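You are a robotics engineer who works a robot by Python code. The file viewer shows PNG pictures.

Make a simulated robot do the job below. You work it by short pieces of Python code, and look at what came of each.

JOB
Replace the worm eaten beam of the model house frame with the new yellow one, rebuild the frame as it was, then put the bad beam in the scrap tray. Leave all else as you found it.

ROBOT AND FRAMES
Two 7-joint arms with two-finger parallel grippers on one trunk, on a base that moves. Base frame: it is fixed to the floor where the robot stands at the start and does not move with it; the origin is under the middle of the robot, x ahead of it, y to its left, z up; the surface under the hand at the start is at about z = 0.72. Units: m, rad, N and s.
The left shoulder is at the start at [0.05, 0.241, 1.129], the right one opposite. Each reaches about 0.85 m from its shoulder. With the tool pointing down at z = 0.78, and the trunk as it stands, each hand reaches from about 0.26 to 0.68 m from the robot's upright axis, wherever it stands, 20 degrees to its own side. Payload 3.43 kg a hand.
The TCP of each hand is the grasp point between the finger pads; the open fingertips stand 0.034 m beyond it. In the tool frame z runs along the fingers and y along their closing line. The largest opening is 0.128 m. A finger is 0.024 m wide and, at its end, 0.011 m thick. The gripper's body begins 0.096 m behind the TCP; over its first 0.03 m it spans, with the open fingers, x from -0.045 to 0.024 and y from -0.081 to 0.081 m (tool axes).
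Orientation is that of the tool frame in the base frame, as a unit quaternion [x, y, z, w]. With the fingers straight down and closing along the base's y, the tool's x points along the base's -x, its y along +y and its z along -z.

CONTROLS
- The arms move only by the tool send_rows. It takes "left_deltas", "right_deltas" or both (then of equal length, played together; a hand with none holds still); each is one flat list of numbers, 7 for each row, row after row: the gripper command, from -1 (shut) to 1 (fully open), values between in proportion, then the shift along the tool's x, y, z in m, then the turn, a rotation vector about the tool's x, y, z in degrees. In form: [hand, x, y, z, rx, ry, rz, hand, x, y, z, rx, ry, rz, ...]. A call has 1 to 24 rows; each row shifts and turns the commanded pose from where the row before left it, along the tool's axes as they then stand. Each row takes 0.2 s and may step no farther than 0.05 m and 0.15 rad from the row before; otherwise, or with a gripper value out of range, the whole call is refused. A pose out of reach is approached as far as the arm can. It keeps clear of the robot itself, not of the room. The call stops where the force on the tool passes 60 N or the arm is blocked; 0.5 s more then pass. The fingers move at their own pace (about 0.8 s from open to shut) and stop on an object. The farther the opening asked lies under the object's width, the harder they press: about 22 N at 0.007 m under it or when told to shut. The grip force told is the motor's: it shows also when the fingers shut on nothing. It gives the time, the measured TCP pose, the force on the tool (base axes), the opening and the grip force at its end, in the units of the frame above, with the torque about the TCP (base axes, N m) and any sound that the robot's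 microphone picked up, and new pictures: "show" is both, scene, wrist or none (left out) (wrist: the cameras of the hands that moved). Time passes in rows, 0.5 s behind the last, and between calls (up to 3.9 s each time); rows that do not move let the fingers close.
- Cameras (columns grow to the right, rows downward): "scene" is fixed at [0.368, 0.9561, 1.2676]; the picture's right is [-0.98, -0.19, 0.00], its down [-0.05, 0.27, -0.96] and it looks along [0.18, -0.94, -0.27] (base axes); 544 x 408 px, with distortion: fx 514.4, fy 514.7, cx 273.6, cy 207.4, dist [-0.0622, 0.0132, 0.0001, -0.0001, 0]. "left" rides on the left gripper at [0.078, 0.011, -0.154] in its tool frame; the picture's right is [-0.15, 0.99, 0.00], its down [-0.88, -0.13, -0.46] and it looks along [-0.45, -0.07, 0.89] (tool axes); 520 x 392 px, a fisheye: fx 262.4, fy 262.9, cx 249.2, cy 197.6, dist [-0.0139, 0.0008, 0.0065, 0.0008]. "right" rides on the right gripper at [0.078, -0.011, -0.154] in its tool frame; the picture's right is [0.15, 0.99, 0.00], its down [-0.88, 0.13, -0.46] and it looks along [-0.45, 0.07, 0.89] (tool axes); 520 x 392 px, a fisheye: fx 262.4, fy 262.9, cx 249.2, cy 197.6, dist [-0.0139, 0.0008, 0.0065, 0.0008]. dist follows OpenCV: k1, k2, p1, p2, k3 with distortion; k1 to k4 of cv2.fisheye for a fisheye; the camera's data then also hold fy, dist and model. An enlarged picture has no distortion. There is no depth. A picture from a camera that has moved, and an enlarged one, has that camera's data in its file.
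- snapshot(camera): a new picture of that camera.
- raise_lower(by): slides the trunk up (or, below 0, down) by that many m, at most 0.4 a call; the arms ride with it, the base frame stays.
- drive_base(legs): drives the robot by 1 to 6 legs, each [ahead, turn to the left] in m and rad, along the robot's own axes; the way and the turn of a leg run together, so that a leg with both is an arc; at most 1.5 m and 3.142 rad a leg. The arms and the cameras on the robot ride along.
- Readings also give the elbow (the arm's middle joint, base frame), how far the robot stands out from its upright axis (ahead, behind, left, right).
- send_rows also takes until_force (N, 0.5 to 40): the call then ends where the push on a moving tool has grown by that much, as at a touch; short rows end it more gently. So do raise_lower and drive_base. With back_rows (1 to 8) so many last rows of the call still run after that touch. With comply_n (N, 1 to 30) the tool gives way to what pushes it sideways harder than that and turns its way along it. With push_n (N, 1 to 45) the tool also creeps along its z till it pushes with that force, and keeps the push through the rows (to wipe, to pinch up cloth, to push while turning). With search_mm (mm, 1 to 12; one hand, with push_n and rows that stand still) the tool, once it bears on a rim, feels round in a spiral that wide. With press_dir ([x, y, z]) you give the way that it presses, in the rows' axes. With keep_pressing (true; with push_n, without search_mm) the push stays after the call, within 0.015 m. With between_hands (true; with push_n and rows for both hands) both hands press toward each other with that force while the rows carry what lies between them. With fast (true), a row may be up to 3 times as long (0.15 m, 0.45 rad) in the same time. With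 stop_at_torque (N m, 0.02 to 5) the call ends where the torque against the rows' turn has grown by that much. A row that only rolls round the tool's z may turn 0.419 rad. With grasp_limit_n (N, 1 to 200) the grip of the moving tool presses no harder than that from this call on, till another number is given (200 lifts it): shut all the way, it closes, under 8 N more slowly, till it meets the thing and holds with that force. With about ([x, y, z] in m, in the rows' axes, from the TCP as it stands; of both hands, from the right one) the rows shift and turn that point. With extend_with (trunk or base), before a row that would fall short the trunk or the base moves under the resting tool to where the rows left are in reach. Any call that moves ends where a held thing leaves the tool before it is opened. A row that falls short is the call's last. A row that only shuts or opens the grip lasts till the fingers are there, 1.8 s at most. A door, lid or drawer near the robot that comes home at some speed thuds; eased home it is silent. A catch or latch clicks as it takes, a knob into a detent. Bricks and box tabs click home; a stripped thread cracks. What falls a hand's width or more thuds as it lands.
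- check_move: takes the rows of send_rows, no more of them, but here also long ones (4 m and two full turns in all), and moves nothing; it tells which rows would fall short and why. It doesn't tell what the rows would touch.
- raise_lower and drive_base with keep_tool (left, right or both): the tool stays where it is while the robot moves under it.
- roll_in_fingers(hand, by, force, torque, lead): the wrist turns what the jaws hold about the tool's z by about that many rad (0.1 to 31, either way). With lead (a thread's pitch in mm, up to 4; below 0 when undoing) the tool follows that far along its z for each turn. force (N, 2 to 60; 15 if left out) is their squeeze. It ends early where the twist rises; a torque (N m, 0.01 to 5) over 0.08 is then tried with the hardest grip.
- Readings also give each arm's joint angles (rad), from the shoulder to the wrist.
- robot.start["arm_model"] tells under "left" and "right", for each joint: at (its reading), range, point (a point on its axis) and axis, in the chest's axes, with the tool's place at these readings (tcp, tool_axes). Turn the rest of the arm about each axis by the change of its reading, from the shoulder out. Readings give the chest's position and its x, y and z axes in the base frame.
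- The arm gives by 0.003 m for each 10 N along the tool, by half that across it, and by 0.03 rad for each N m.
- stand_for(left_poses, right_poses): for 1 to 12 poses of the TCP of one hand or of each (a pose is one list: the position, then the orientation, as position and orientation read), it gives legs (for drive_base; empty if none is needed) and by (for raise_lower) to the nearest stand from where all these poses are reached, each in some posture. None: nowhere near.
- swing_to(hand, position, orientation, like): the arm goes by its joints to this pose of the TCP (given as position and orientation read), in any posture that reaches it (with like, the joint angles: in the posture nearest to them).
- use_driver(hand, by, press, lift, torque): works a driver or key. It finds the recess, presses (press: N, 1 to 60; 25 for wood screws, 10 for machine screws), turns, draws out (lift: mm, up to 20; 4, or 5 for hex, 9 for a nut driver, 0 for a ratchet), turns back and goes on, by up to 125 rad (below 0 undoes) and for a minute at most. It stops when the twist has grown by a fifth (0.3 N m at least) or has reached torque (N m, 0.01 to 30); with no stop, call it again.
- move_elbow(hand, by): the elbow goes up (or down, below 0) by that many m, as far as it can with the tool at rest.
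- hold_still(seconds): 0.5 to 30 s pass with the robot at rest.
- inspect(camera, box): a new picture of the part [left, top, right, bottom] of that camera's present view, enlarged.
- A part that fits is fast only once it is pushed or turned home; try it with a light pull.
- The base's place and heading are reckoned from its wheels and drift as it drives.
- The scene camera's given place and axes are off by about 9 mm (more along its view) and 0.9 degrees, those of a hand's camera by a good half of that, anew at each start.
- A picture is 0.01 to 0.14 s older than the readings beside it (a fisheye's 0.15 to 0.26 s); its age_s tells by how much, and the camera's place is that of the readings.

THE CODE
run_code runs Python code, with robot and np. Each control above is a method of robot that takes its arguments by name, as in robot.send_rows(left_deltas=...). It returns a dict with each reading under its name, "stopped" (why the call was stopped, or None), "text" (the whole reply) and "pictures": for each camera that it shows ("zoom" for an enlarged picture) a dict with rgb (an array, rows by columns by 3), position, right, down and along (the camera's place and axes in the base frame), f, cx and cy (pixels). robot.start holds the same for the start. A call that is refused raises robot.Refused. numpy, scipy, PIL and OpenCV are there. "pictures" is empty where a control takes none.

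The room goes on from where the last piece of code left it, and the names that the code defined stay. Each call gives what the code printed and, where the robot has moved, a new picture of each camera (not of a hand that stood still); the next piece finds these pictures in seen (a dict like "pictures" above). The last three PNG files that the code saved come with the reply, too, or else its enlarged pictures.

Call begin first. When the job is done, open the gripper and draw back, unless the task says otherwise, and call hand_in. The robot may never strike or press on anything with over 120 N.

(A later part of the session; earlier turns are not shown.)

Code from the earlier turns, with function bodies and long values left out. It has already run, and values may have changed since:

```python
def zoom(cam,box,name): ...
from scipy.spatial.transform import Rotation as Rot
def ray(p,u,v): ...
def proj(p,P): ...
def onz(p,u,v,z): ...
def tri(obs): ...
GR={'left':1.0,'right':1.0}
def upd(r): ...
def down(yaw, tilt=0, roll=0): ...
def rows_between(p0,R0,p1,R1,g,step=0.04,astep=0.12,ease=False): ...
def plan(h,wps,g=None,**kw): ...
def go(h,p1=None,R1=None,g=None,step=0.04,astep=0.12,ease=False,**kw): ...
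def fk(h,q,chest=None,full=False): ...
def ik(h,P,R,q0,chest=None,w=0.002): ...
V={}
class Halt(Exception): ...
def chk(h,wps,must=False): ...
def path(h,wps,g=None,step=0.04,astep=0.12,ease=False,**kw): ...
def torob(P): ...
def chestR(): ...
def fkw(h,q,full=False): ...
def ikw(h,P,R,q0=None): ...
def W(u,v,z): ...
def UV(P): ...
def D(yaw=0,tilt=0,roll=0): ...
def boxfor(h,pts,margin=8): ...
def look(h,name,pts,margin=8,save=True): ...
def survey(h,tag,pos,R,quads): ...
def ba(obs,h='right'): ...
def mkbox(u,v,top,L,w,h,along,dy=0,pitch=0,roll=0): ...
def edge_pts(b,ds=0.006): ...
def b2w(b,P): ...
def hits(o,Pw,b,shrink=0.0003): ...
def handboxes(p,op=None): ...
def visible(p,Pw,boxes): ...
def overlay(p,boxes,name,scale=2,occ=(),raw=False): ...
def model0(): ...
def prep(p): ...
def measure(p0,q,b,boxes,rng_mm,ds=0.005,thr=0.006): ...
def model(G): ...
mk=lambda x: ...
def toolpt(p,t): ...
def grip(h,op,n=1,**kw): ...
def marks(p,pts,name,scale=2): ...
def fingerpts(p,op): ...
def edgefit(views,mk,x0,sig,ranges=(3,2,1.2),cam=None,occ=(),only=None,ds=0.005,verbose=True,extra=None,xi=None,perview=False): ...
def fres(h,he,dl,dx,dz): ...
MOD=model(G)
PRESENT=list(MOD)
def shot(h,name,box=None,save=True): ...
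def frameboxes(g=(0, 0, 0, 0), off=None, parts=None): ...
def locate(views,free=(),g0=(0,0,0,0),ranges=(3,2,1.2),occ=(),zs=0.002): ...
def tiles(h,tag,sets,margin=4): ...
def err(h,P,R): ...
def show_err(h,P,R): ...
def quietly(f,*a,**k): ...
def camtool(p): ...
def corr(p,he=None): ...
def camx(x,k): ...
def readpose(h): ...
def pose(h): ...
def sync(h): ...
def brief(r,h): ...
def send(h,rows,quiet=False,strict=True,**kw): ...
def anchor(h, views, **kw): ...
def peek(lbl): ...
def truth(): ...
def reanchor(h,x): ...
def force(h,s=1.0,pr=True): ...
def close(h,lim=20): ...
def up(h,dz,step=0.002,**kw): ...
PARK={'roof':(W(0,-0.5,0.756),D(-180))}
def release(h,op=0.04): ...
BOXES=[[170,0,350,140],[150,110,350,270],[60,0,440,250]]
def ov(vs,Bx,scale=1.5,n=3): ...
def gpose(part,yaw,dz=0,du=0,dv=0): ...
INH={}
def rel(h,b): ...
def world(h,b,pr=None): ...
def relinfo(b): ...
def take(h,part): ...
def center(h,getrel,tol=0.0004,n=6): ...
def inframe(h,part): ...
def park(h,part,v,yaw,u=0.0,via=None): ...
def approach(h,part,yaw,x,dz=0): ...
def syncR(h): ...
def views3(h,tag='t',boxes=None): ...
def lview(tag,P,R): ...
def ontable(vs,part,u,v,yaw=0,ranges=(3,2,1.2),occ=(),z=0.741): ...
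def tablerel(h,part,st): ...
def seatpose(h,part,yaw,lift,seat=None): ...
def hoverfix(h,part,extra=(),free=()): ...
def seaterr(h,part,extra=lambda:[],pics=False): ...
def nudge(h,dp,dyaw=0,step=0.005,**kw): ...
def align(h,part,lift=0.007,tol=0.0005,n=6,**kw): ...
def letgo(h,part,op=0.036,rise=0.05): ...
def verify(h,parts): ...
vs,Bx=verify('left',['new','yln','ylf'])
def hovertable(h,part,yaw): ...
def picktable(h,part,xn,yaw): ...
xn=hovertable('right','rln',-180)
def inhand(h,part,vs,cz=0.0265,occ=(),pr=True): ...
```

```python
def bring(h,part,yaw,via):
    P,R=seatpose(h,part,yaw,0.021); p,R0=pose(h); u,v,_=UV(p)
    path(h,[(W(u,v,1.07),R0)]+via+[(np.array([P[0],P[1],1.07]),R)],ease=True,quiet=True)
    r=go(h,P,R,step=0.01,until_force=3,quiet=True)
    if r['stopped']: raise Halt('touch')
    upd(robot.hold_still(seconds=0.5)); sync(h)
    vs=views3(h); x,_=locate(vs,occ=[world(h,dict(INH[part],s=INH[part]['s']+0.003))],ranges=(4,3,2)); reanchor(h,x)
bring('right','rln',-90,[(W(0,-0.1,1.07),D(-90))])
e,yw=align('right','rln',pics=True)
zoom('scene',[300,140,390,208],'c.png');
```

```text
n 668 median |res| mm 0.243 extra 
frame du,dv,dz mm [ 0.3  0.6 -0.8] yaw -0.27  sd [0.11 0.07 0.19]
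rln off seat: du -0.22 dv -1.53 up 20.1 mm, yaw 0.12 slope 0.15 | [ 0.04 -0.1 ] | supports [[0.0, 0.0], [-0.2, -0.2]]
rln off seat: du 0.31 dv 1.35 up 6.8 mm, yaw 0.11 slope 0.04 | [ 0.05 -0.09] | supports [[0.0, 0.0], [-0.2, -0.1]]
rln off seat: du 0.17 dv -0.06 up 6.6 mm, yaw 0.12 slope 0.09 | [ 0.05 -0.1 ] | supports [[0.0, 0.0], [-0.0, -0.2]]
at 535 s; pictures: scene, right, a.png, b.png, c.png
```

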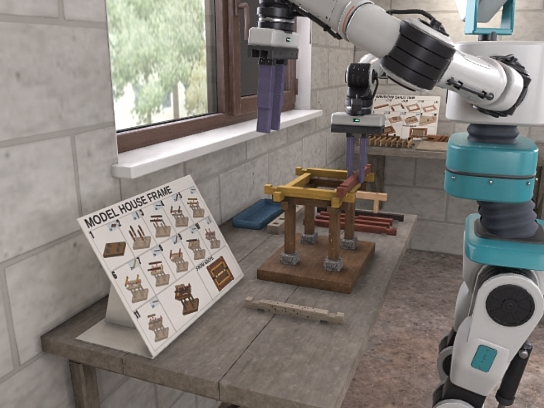

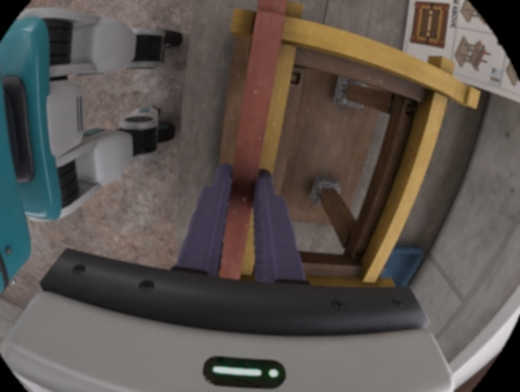

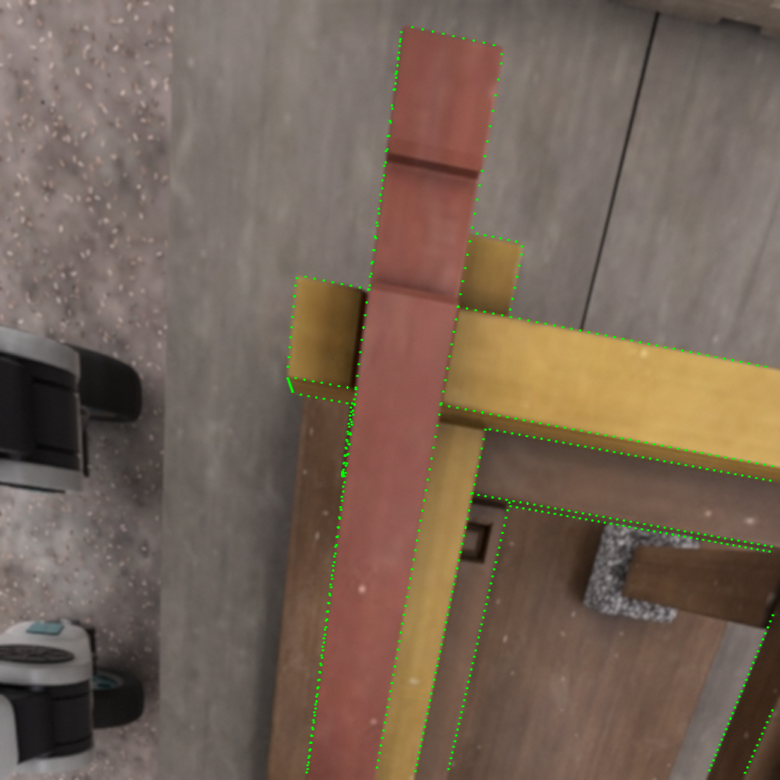

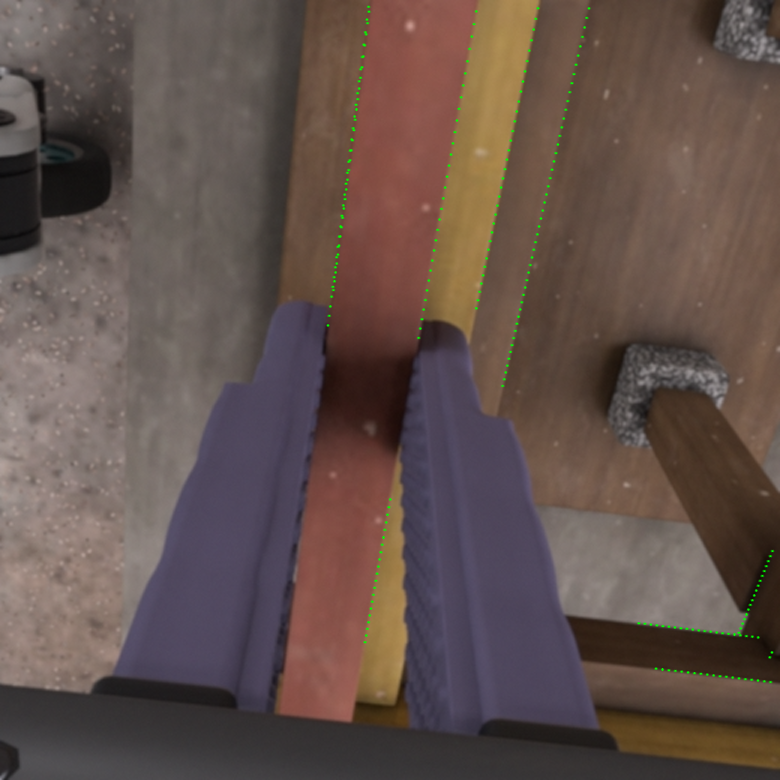

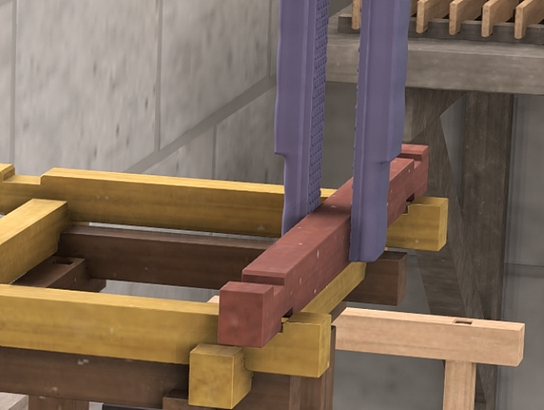

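```python
def setin(h,part,e,**kw):
    r=nudge(h,np.array([0,0,-e[2]-0.0015]),0,step=0.0007,until_force=2.5,quiet=True); force(h)
    return seaterr(h,part,pics=True,**kw)
e,yw=setin('right','rln',e)
zoom('scene',[300,140,390,208],'c.png');
```

```text
right uvz [-0.0906  0.0004  0.9925] cmd [-0.0906 -0.0005  0.9919] ypr [-90.24   0.     0.  ] Fuvz [0.8 0.6 1. ] M [ 0.   -0.01 -0.06] op 0.0178 gf 21.7 stop stopped in row 12 (right hand): the force on the tool changed by as much as was asked; the commanded pose now lies on the row's line, as far along as the tool got
  Fuvz [ 0.09 -0.49  0.3 ] M [0.01  0.002 0.01 ] op 0.0178 gf 21.3 []
rln off seat: du -0.36 dv -0.49 up 0.3 mm, yaw -0.01 slope 0.12 | [ 0.04 -0.02] | supports [[0.0, 0.0], [-0.4, -0.2]]
at 540 s; pictures: scene, right, a.png, b.png, c.png
```

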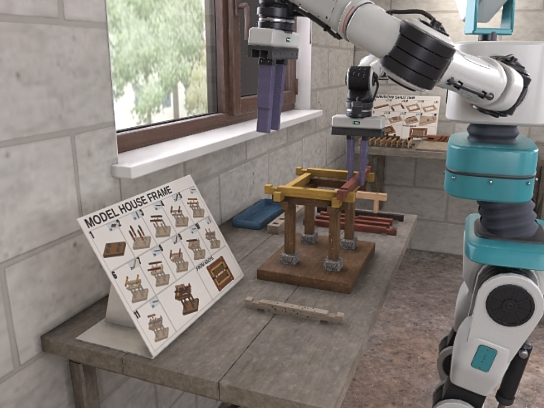

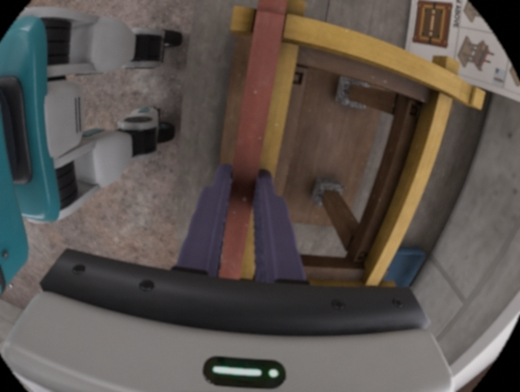

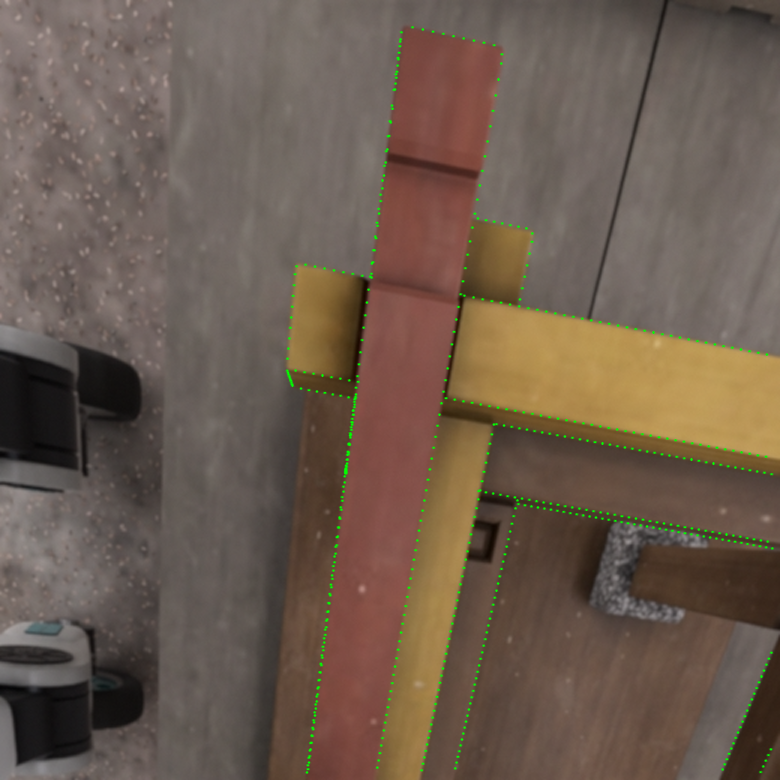

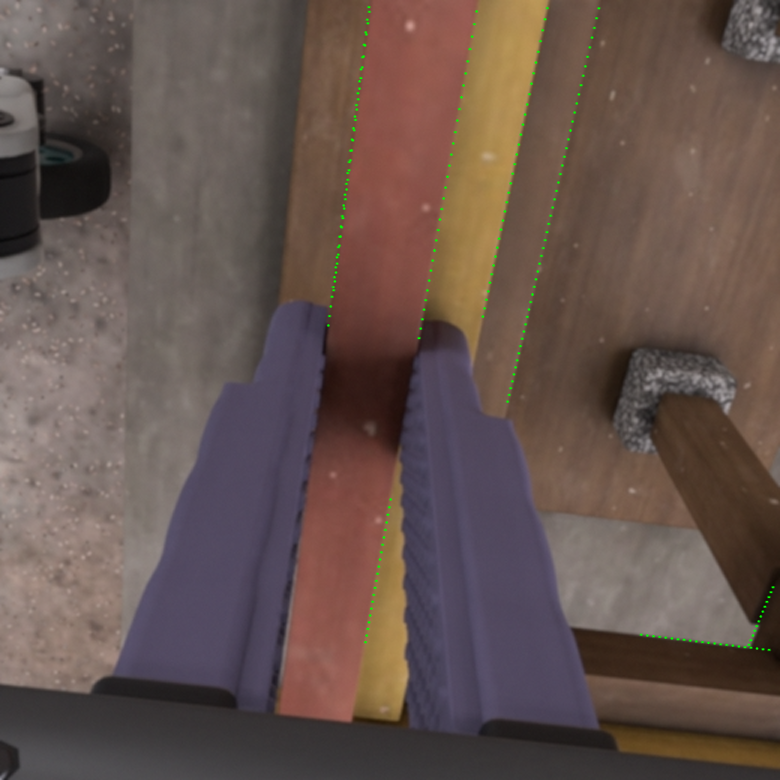

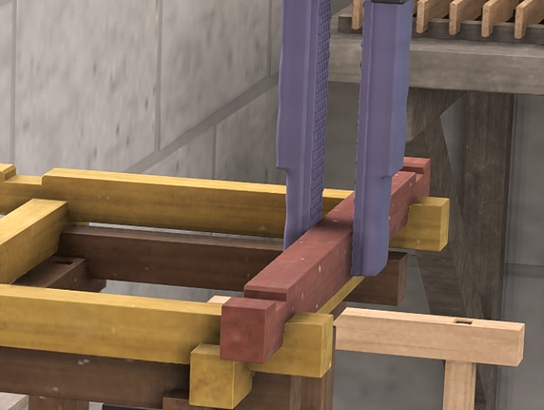

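```python
letgo('right','rln',rise=0.07)
vs,Bx=verify('right',['rln','new','yc2'])
zoom('scene',[255,120,395,225],'c.png')
xn=hovertable('right','rlf',-180)
picktable('right','rlf',xn,-180)
```

```text
right uvz [-0.0905  0.0003  0.9926] cmd [-0.0906 -0.0007  0.9924] ypr [-89.82  -0.15   0.18] Fuvz [ 0.4 -0.8  0. ] M [ 0.02 -0.03 -0.01] op 0.0356 gf 0.1 stop None
n 1334 median |res| mm 0.253 extra 
frame du,dv,dz mm [ 2.04 -0.03  0.39] yaw -0.07  sd [0.09 0.12 0.2 ]
   rln rel mm [-0.43 -0.1  -0.12] yaw,pitch [-0.02  0.02]  centre [-0.0884 -0.      0.9669]
   new rel mm [-0.02 -0.38  0.09] yaw,pitch [0.03 0.  ]  centre [ 0.0019 -0.1204  0.9551]
   yc2 rel mm [-0.35 -0.04  0.1 ] yaw,pitch [-0.05 -0.01]  centre [0.0018 0.1199 0.9551]
n 821 median |res| mm 0.121 extra 
rlf [-0.0016 -0.3354  0.7401  0.0708] [0.36 0.04 0.89]
in hand in tool: c mm [-0.68 -2.18 26.61] yaw -0.18 pitch 0.00 roll -0.00 [0.28 0.08]
in hand in tool: c mm [ 0.14 -0.37 26.82] yaw -0.16 pitch -0.00 roll -0.00 [0.28 0.07]
  Fuvz [-0.57 -0.21  0.4 ] M [0.018 0.013 0.04 ] op 0.0178 gf 6.7 []
  Fuvz [ 0.58 -0.4  -0.1 ] M [0.034 0.149 0.05 ] op 0.0178 gf 21.8 []
in hand in tool: c mm [ 0.15 -0.09 26.86] yaw -0.01 pitch -0.01 roll 0.00 [0.28 0.1 ]
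right uvz [-0.0018 -0.3362  0.8169] cmd [-0.0011 -0.3357  0.8172] ypr [179.92   0.01   0.11] Fuvz [-0.1 -0.4 -1.3] M [-0.02  0.01  0.01] op 0.0178 gf 22.1 stop None
at 569 s; pictures: scene, right, c.png, a.png, b.png
```

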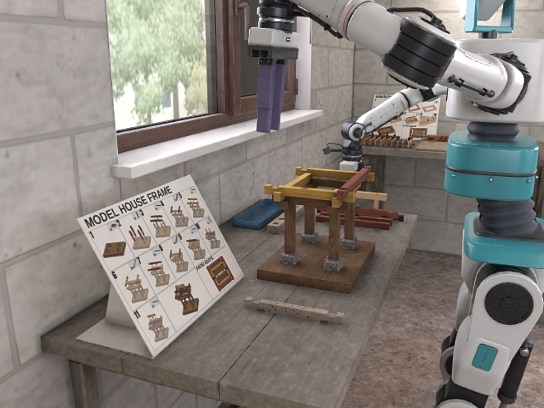

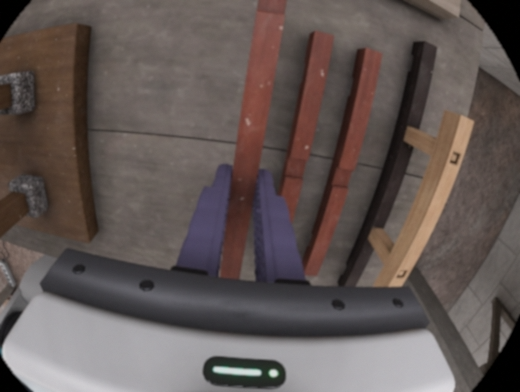

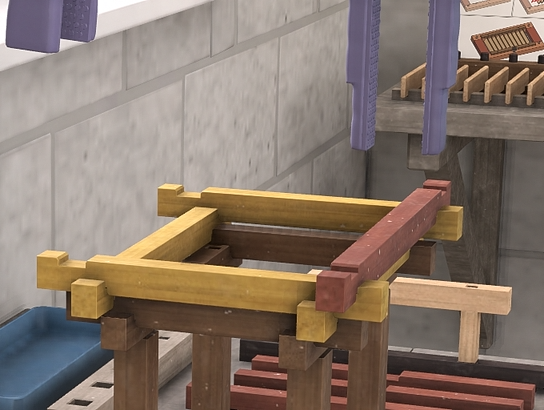

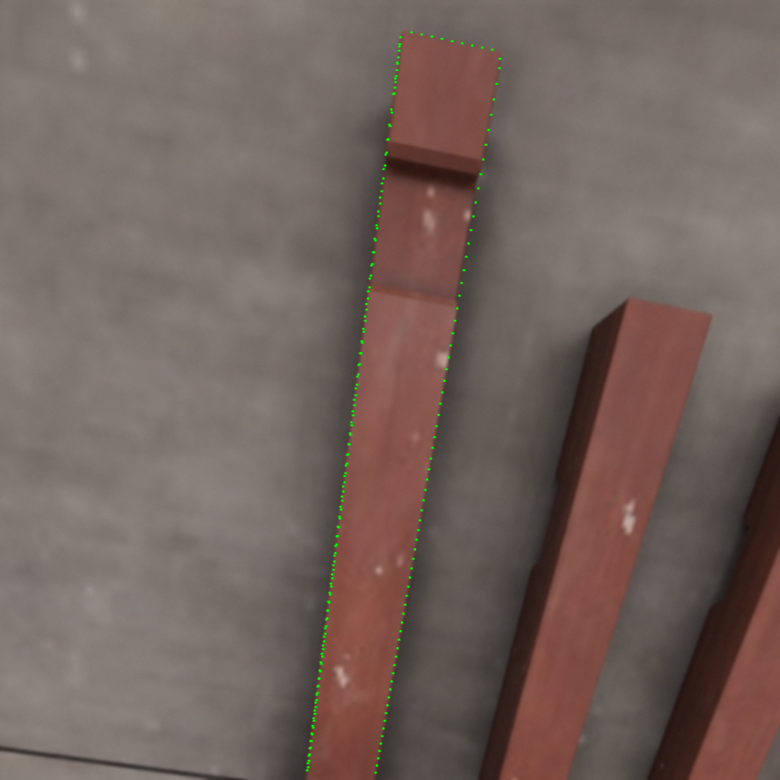

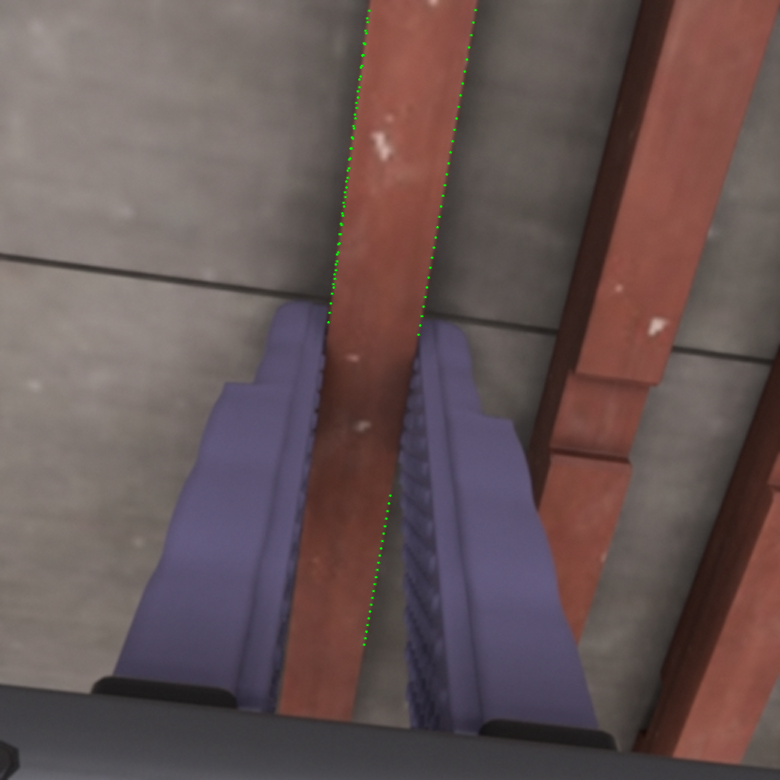

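```python
bring('right','rlf',-90,[])
e,yw=align('right','rlf',pics=True)
zoom('scene',[255,140,345,208],'c.png');
```

```text
n 681 median |res| mm 0.182 extra 
frame du,dv,dz mm [-0.95 -0.8  -0.71] yaw -0.09  sd [0.12 0.07 0.16]
rlf off seat: du -1.27 dv 2.40 up 20.6 mm, yaw 0.11 slope 0.09 | [0.13 0.02] | supports [[0.0, 0.0], [-0.0, 0.0]]
rlf off seat: du 0.67 dv -0.85 up 7.0 mm, yaw 0.13 slope 0.15 | [0.15 0.04] | supports [[0.0, 0.0], [-0.0, -0.2]]
rlf off seat: du -0.49 dv -0.18 up 6.5 mm, yaw 0.13 slope -0.02 | [ 0.16 -0.  ] | supports [[0.0, 0.0], [-0.1, -0.2]]
at 584 s; pictures: scene, right, a.png, b.png, c.png
```

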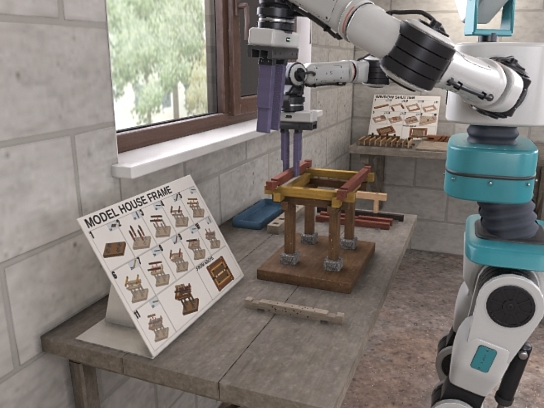

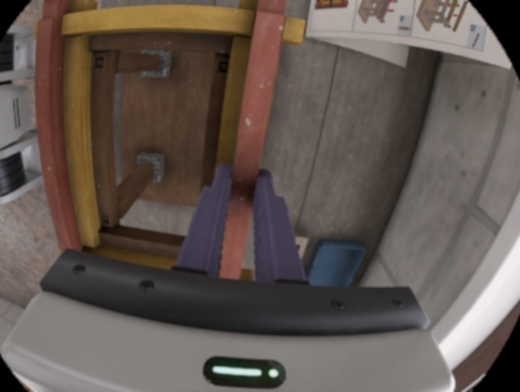

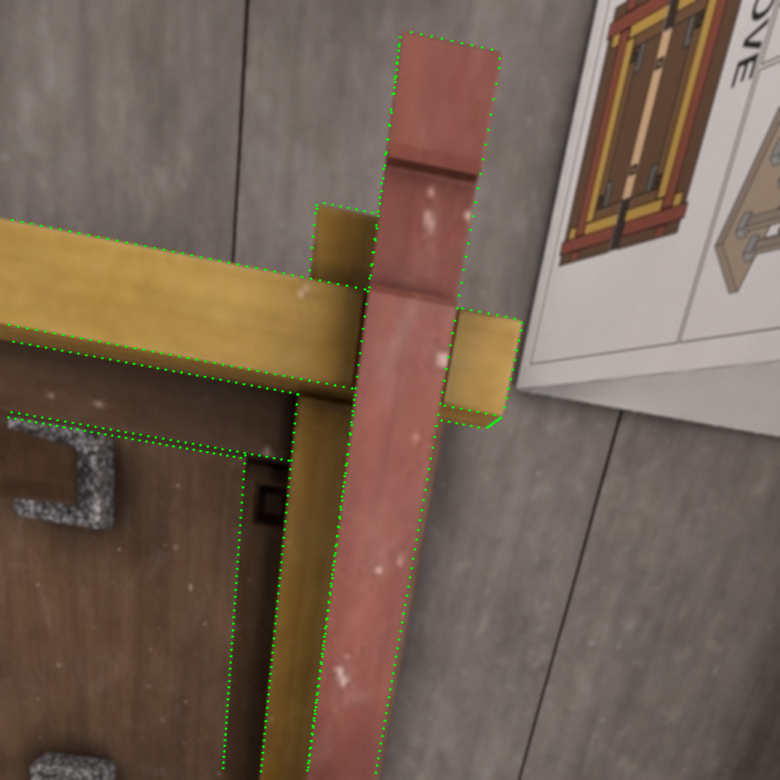

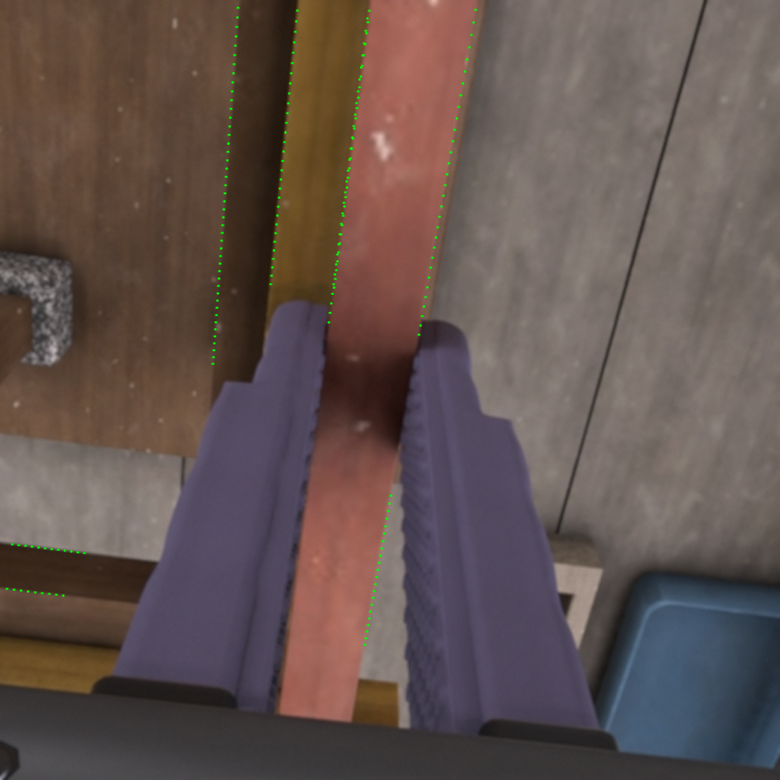

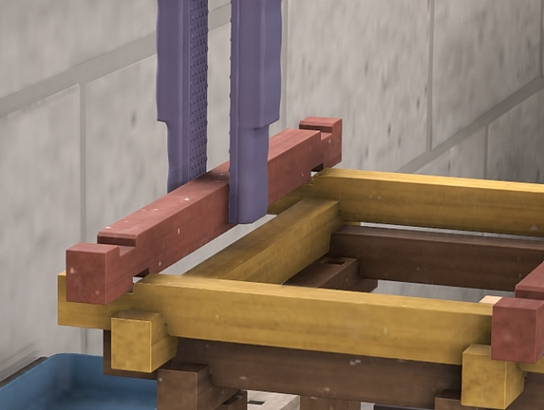

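```python
e,yw=setin('right','rlf',e)
if e[2]<0.0012:
    letgo('right','rlf',rise=0.07)
    vs,Bx=verify('right',['rlf','rln','new','yc2']); ov(vs[2:],Bx)
zoom('scene',[255,120,395,225],'b.png');
```

```text
right uvz [ 0.0905 -0.0004  0.9938] cmd [ 0.0902 -0.0004  0.9934] ypr [-90.07   0.     0.  ] Fuvz [-0.7  0.1  1.1] M [-0.02 -0.   -0.02] op 0.0178 gf 21.4 stop stopped in row 12 (right hand): the force on the tool changed by as much as was asked; the commanded pose now lies on the row's line, as far along as the tool got
  Fuvz [ 0.27 -0.36  0.8 ] M [ 0.005 -0.029 -0.02 ] op 0.0178 gf 22.1 []
rlf off seat: du 0.10 dv -0.03 up -0.4 mm, yaw 0.02 slope 0.03 | [ 0.15 -0.09] | supports [[0.0, 0.0], [-0.0, -0.2]]
right uvz [ 0.0905 -0.0006  0.9938] cmd [ 0.0902 -0.0004  0.9931] ypr [-90.07   0.     0.  ] Fuvz [-0.1 -0.1 -0.4] M [0.01 0.   0.  ] op 0.0357 gf 0.1 stop None
n 1255 median |res| mm 0.213 extra 
frame du,dv,dz mm [ 0.36  1.58 -0.48] yaw -0.09  sd [0.12 0.13 0.25]
   rlf rel mm [0.24 0.03 0.11] yaw,pitch [0.09 0.01]  centre [0.0906 0.0015 0.9663]
   rln rel mm [-0.23 -0.13 -0.07] yaw,pitch [0.06 0.02]  centre [-0.0899  0.0016  0.9661]
   new rel mm [ 0.28 -0.18 -0.02] yaw,pitch [-0.22 -0.06]  centre [ 0.0005 -0.1186  0.9541]
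   yc2 rel mm [ 0.08 -0.07  0.12] yaw,pitch [-0.11  0.  ]  centre [0.0006 0.1215 0.9543]
at 595 s; pictures: scene, right, a.png, b.png
```

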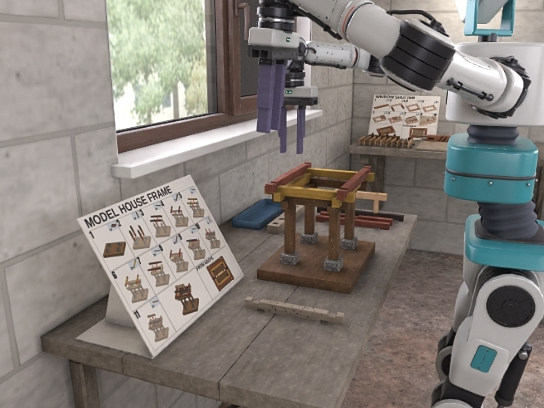

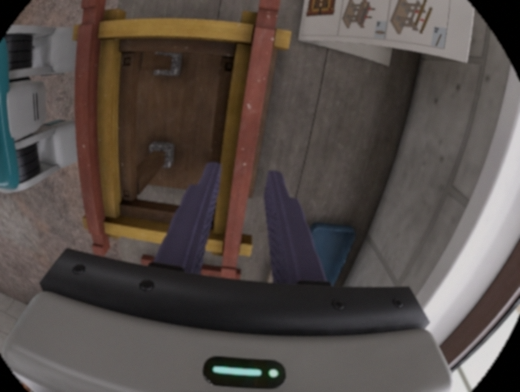

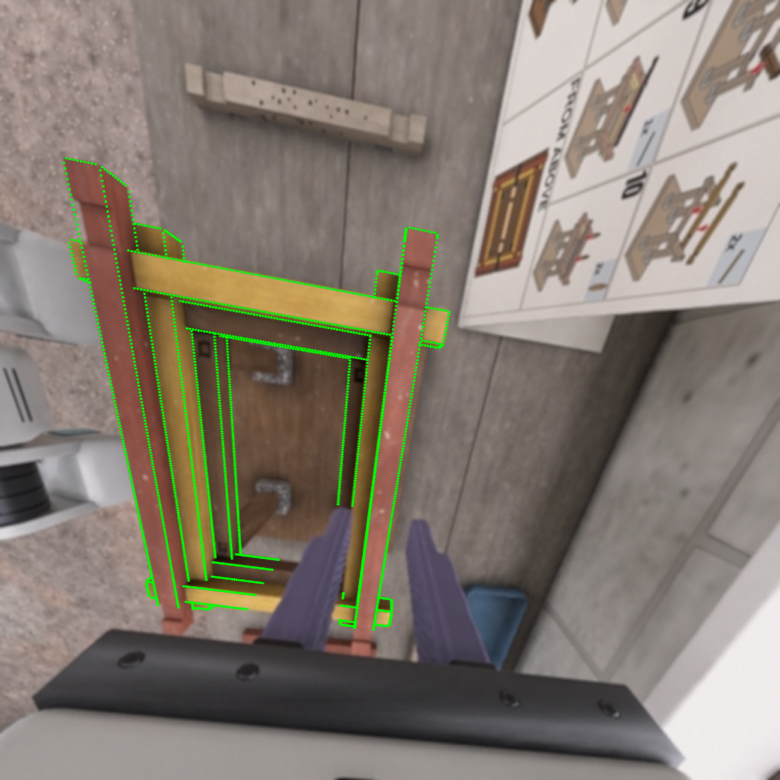

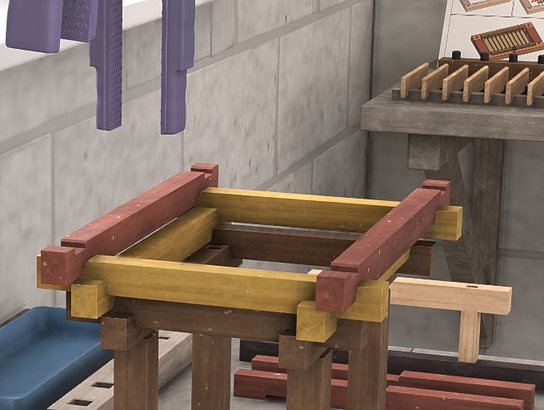

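```python
xn=hovertable('right','rc2',-180)
picktable('right','rc2',xn,-180)
bring('right','rc2',-180,[])
e,yw=align('right','rc2',pics=True)
zoom('scene',[250,130,370,220],'c.png');
```

```text
n 732 median |res| mm 0.154 extra 
rc2 [-0.0001 -0.3854  0.7387 -0.2772] [0.3  0.05 0.95]
in hand in tool: c mm [-0.61 -1.37 27.88] yaw -0.05 pitch 0.00 roll -0.00 [0.29 0.1 ]
in hand in tool: c mm [ 0.56  0.93 26.37] yaw -0.02 pitch -0.00 roll -0.00 [0.28 0.07]
in hand in tool: c mm [-0.7   0.37 26.44] yaw -0.01 pitch 0.00 roll -0.00 [0.29 0.07]
  Fuvz [-0.16 -0.23  0.6 ] M [ 0.009 -0.049  0.01 ] op 0.0179 gf 6.7 []
  Fuvz [0.8  1.17 0.1 ] M [-0.041  0.003  0.   ] op 0.0178 gf 21.9 []
in hand in tool: c mm [-0.72 -0.09 26.47] yaw 0.02 pitch -0.03 roll -0.00 [0.29 0.11]
right uvz [ 0.0021 -0.3865  0.8167] cmd [ 0.0005 -0.3852  0.8168] ypr [179.69  -0.1    0.12] Fuvz [ 0.   0.5 -0.8] M [0.01 0.03 0.03] op 0.0178 gf 21.0 stop None
n 838 median |res| mm 0.257 extra 
frame du,dv,dz mm [ 0.13 -0.69 -0.58] yaw 0.04  sd [0.06 0.12 0.14]
rc2 off seat: du -1.62 dv 0.10 up 22.1 mm, yaw 0.18 slope 0.03 | [-0.67  0.11] | supports [[-0.2, 0.1], [0.3, 0.3]]
rc2 off seat: du -0.11 dv 0.36 up 5.5 mm, yaw 0.18 slope -0.03 | [-0.68  0.12] | supports [[-0.1, 0.2], [-0.0, 0.5]]
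at 633 s; pictures: scene, right, a.png, b.png, c.png
```

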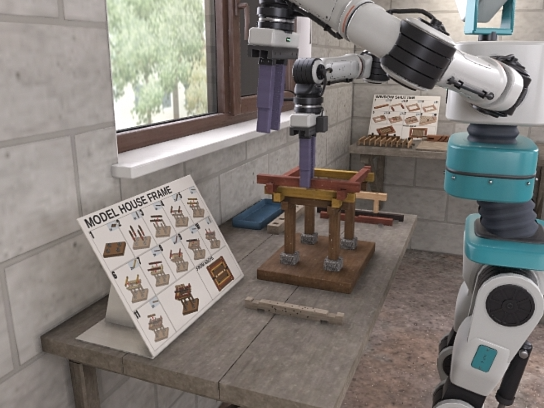

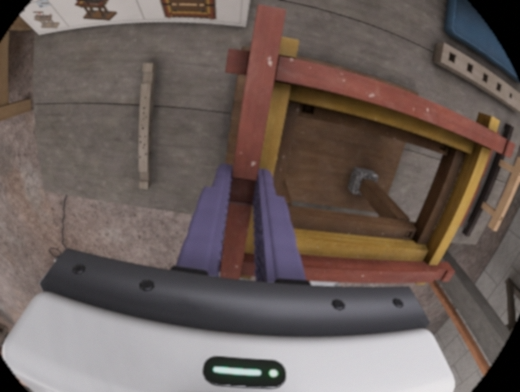

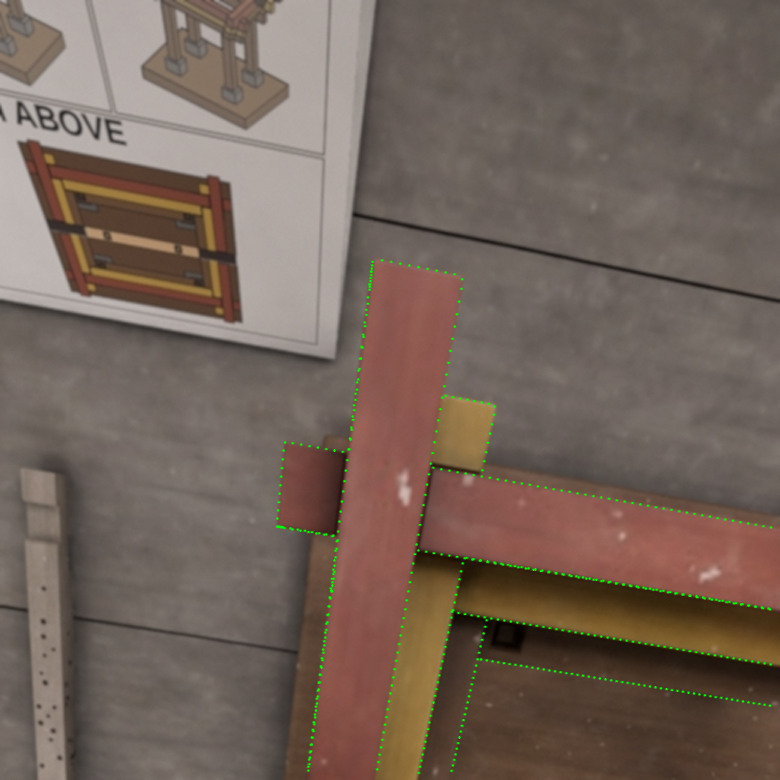

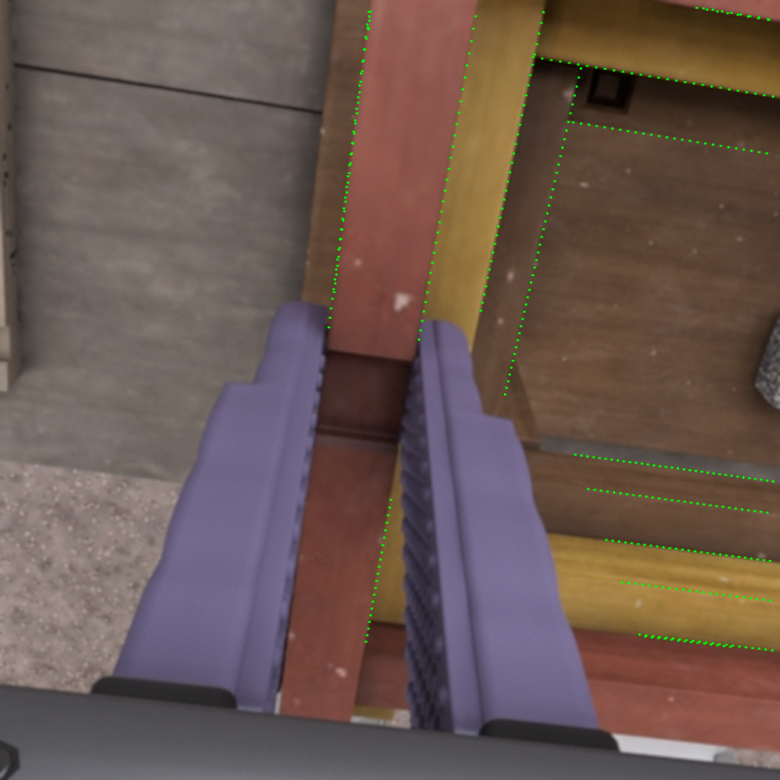

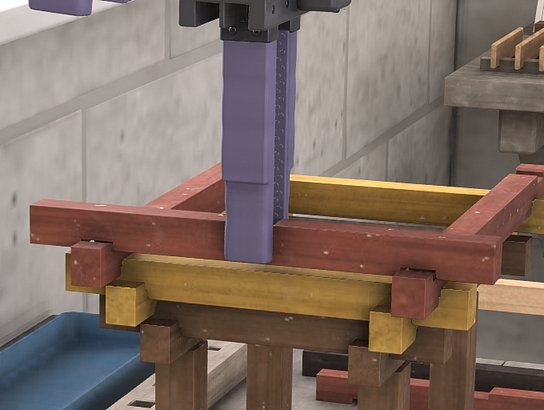

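```python
e,yw=setin('right','rc2',e)
if e[2]<0.0012:
    letgo('right','rc2',rise=0.06)
    vs,Bx=verify('right',['rc2','rlf','rln']); ov(vs[2:],Bx)
zoom('scene',[250,125,390,230],'b.png');
```

```text
Fuvz [ 0.51 -0.01 -0.8 ] M [ 0.004 -0.02  -0.05 ] op 0.0178 gf 21.5 []
rc2 off seat: du 0.36 dv -0.06 up -0.5 mm, yaw 0.11 slope 0.06 | [-0.69  0.15] | supports [[0.3, 0.3], [0.0, 0.5]]
right uvz [0.0014 0.1354 1.0044] cmd [0.0013 0.1355 1.0047] ypr [-179.85    0.      0.  ] Fuvz [-0.1 -0.  -0.2] M [-0.02 -0.    0.03] op 0.0356 gf 0.0 stop None
n 1433 median |res| mm 0.222 extra 
frame du,dv,dz mm [0.36 0.23 1.15] yaw -0.09  sd [0.09 0.1  0.18]
   rc2 rel mm [0.43 0.59 0.01] yaw,pitch [0.18 0.  ]  centre [0.001  0.1358 0.9798]
   rlf rel mm [0.31 0.78 0.2 ] yaw,pitch [ 0.11 -0.01]  centre [0.0907 0.0009 0.968 ]
   rln rel mm [-0.18  0.06  0.01] yaw,pitch [ 0.09 -0.02]  centre [-0.0898  0.0004  0.9678]
at 643 s; pictures: scene, right, a.png, b.png
```

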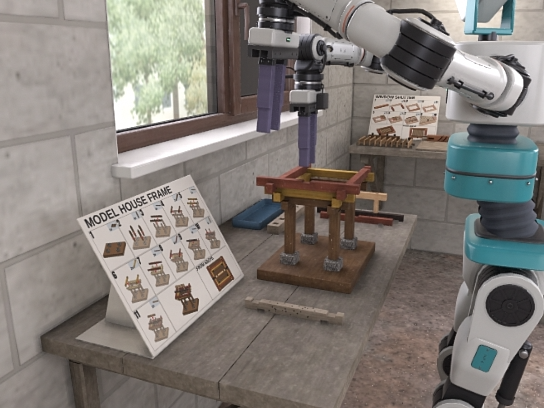

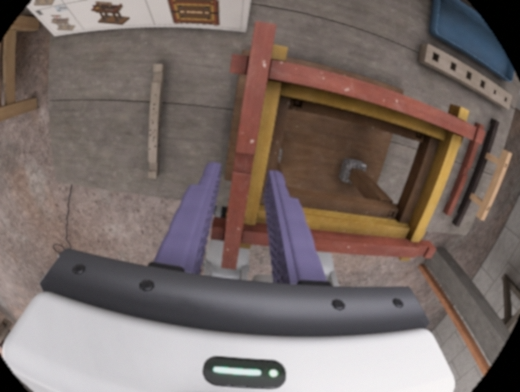

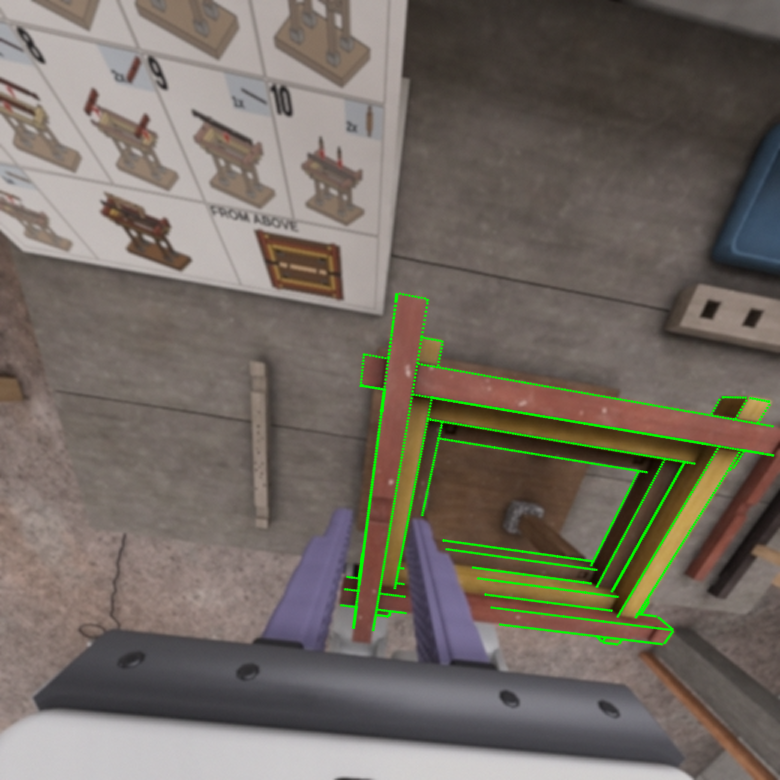

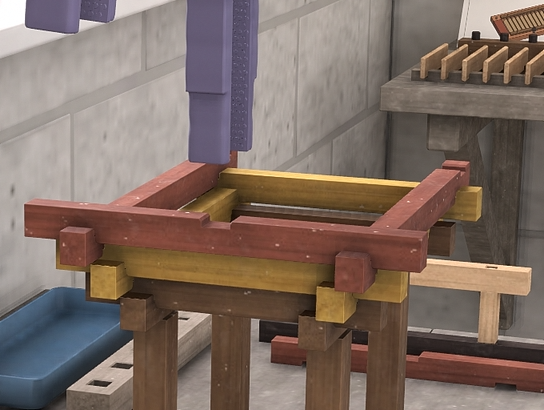

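```python
xn=hovertable('right','rc1',-180)
picktable('right','rc1',xn,-180)
bring('right','rc1',-180,[])
e,yw=align('right','rc1',pics=True)
zoom('scene',[280,135,390,218],'c.png');
```

```text
n 738 median |res| mm 0.155 extra 
rc1 [ 0.0008 -0.4348  0.7398  0.035 ] [0.78 0.04 0.93]
in hand in tool: c mm [-0.64  0.02 26.29] yaw -0.35 pitch -0.00 roll -0.00 [1.08 0.07]
  Fuvz [0.62 0.52 0.8 ] M [0.003 0.041 0.01 ] op 0.0178 gf 6.4 []
  Fuvz [-0.56 -0.82  1.  ] M [ 0.005 -0.029 -0.02 ] op 0.0177 gf 22.1 []
in hand in tool: c mm [-0.72 -0.1  26.31] yaw 0.05 pitch -0.06 roll -0.00 [1.02 0.11]
right uvz [ 0.0032 -0.4324  0.8189] cmd [ 0.0017 -0.4351  0.8166] ypr [179.57   0.01   0.11] Fuvz [ 0.1  0.2 -0.4] M [-0.02 -0.01 -0.01] op 0.0177 gf 21.8 stop None
n 790 median |res| mm 0.23 extra 
frame du,dv,dz mm [-0.9  -0.71  0.27] yaw -0.05  sd [0.06 0.11 0.13]
rc1 off seat: du -0.08 dv 1.01 up 21.5 mm, yaw 0.15 slope -0.17 | [-0.16 -0.12] | supports [[-0.0, -0.0], [-0.0, 0.3]]
rc1 off seat: du 0.78 dv -0.51 up 7.0 mm, yaw 0.37 slope -0.18 | [-0.21  0.07] | supports [[-0.1, -0.0], [-0.1, 0.4]]
rc1 off seat: du 0.14 dv -0.94 up 6.8 mm, yaw 0.34 slope -0.17 | [0.04 0.09] | supports [[-0.0, -0.0], [-0.0, 0.3]]
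rc1 off seat: du 0.16 dv 0.07 up 7.4 mm, yaw 0.09 slope -0.09 | [0.3 0.1] | supports [[-0.1, -0.0], [-0.1, 0.2]]
at 679 s; pictures: scene, right, a.png, b.png, c.png
```

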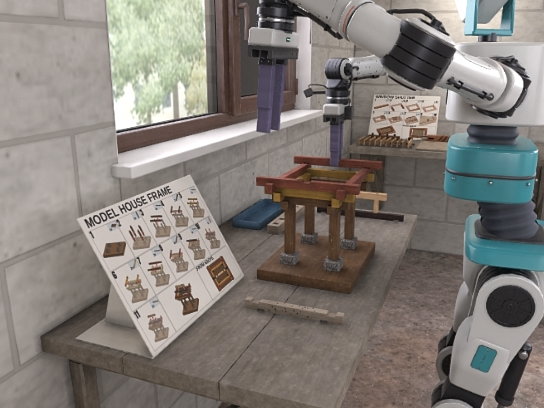

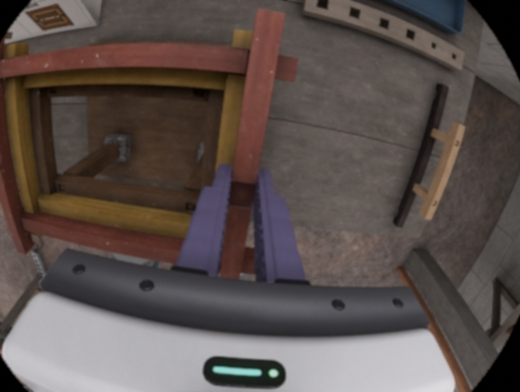

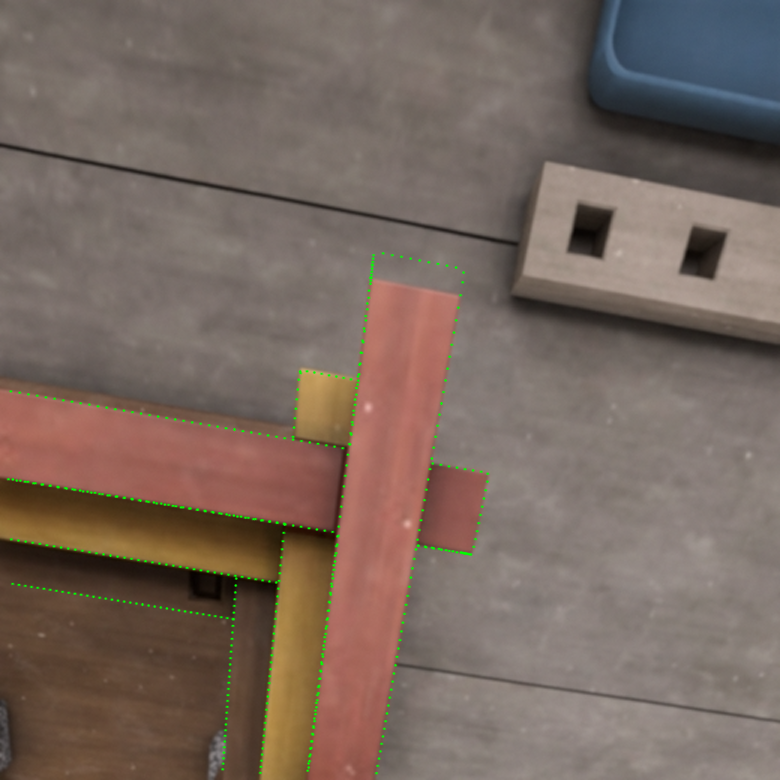

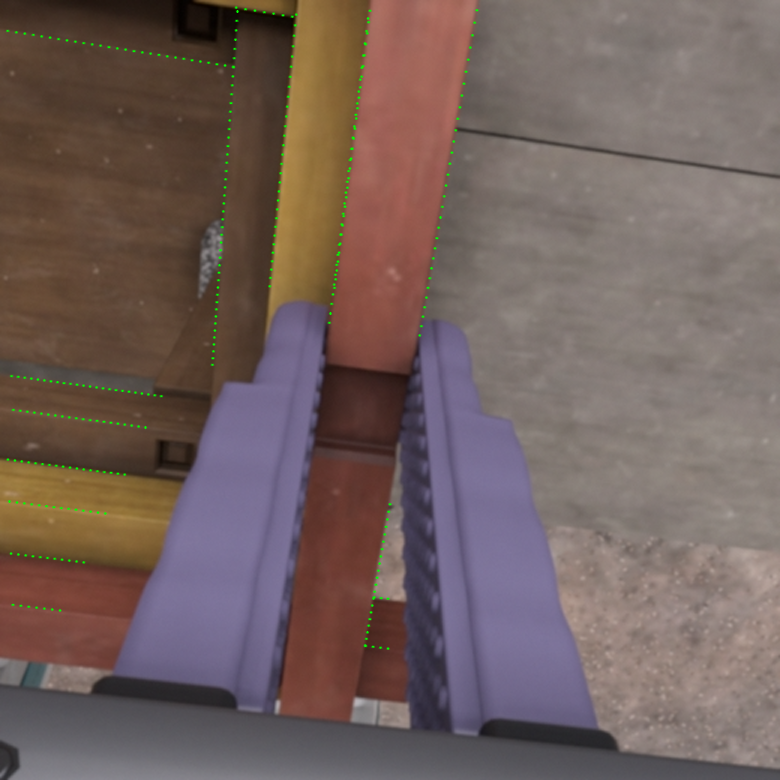

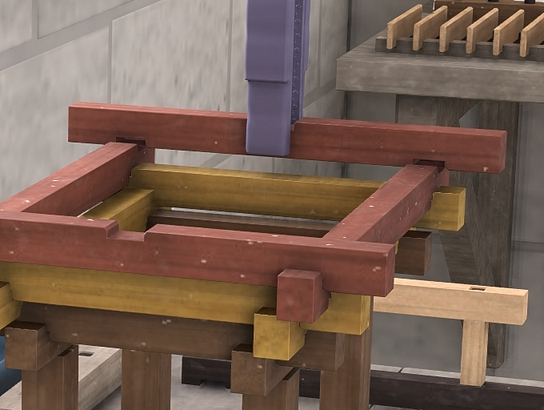

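```python
INH['rc1']['c'][0]=-0.005
e,yw=seaterr('right','rc1')
nudge('right',-e*[1,1,0],0,step=0.002,until_force=3,quiet=True)
e,yw=align('right','rc1',pics=True)
zoom('scene',[280,135,390,218],'c.png');
```

```text
rc1 off seat: du -3.89 dv 0.10 up 7.4 mm, yaw 0.05 slope -0.12 | [-3.73  0.08] | supports [[-0.1, -0.0], [-0.2, 0.2]]
rc1 off seat: du -0.20 dv -0.54 up 6.4 mm, yaw 0.08 slope -0.16 | [-3.71  0.04] | supports [[-0.0, -0.0], [-0.0, -0.1]]
rc1 off seat: du -0.26 dv 0.17 up 6.2 mm, yaw -0.00 slope -0.17 | [-3.71  0.04] | supports [[-0.1, -0.0], [0.0, -0.0]]
at 683 s; pictures: scene, right, a.png, b.png, c.png
```

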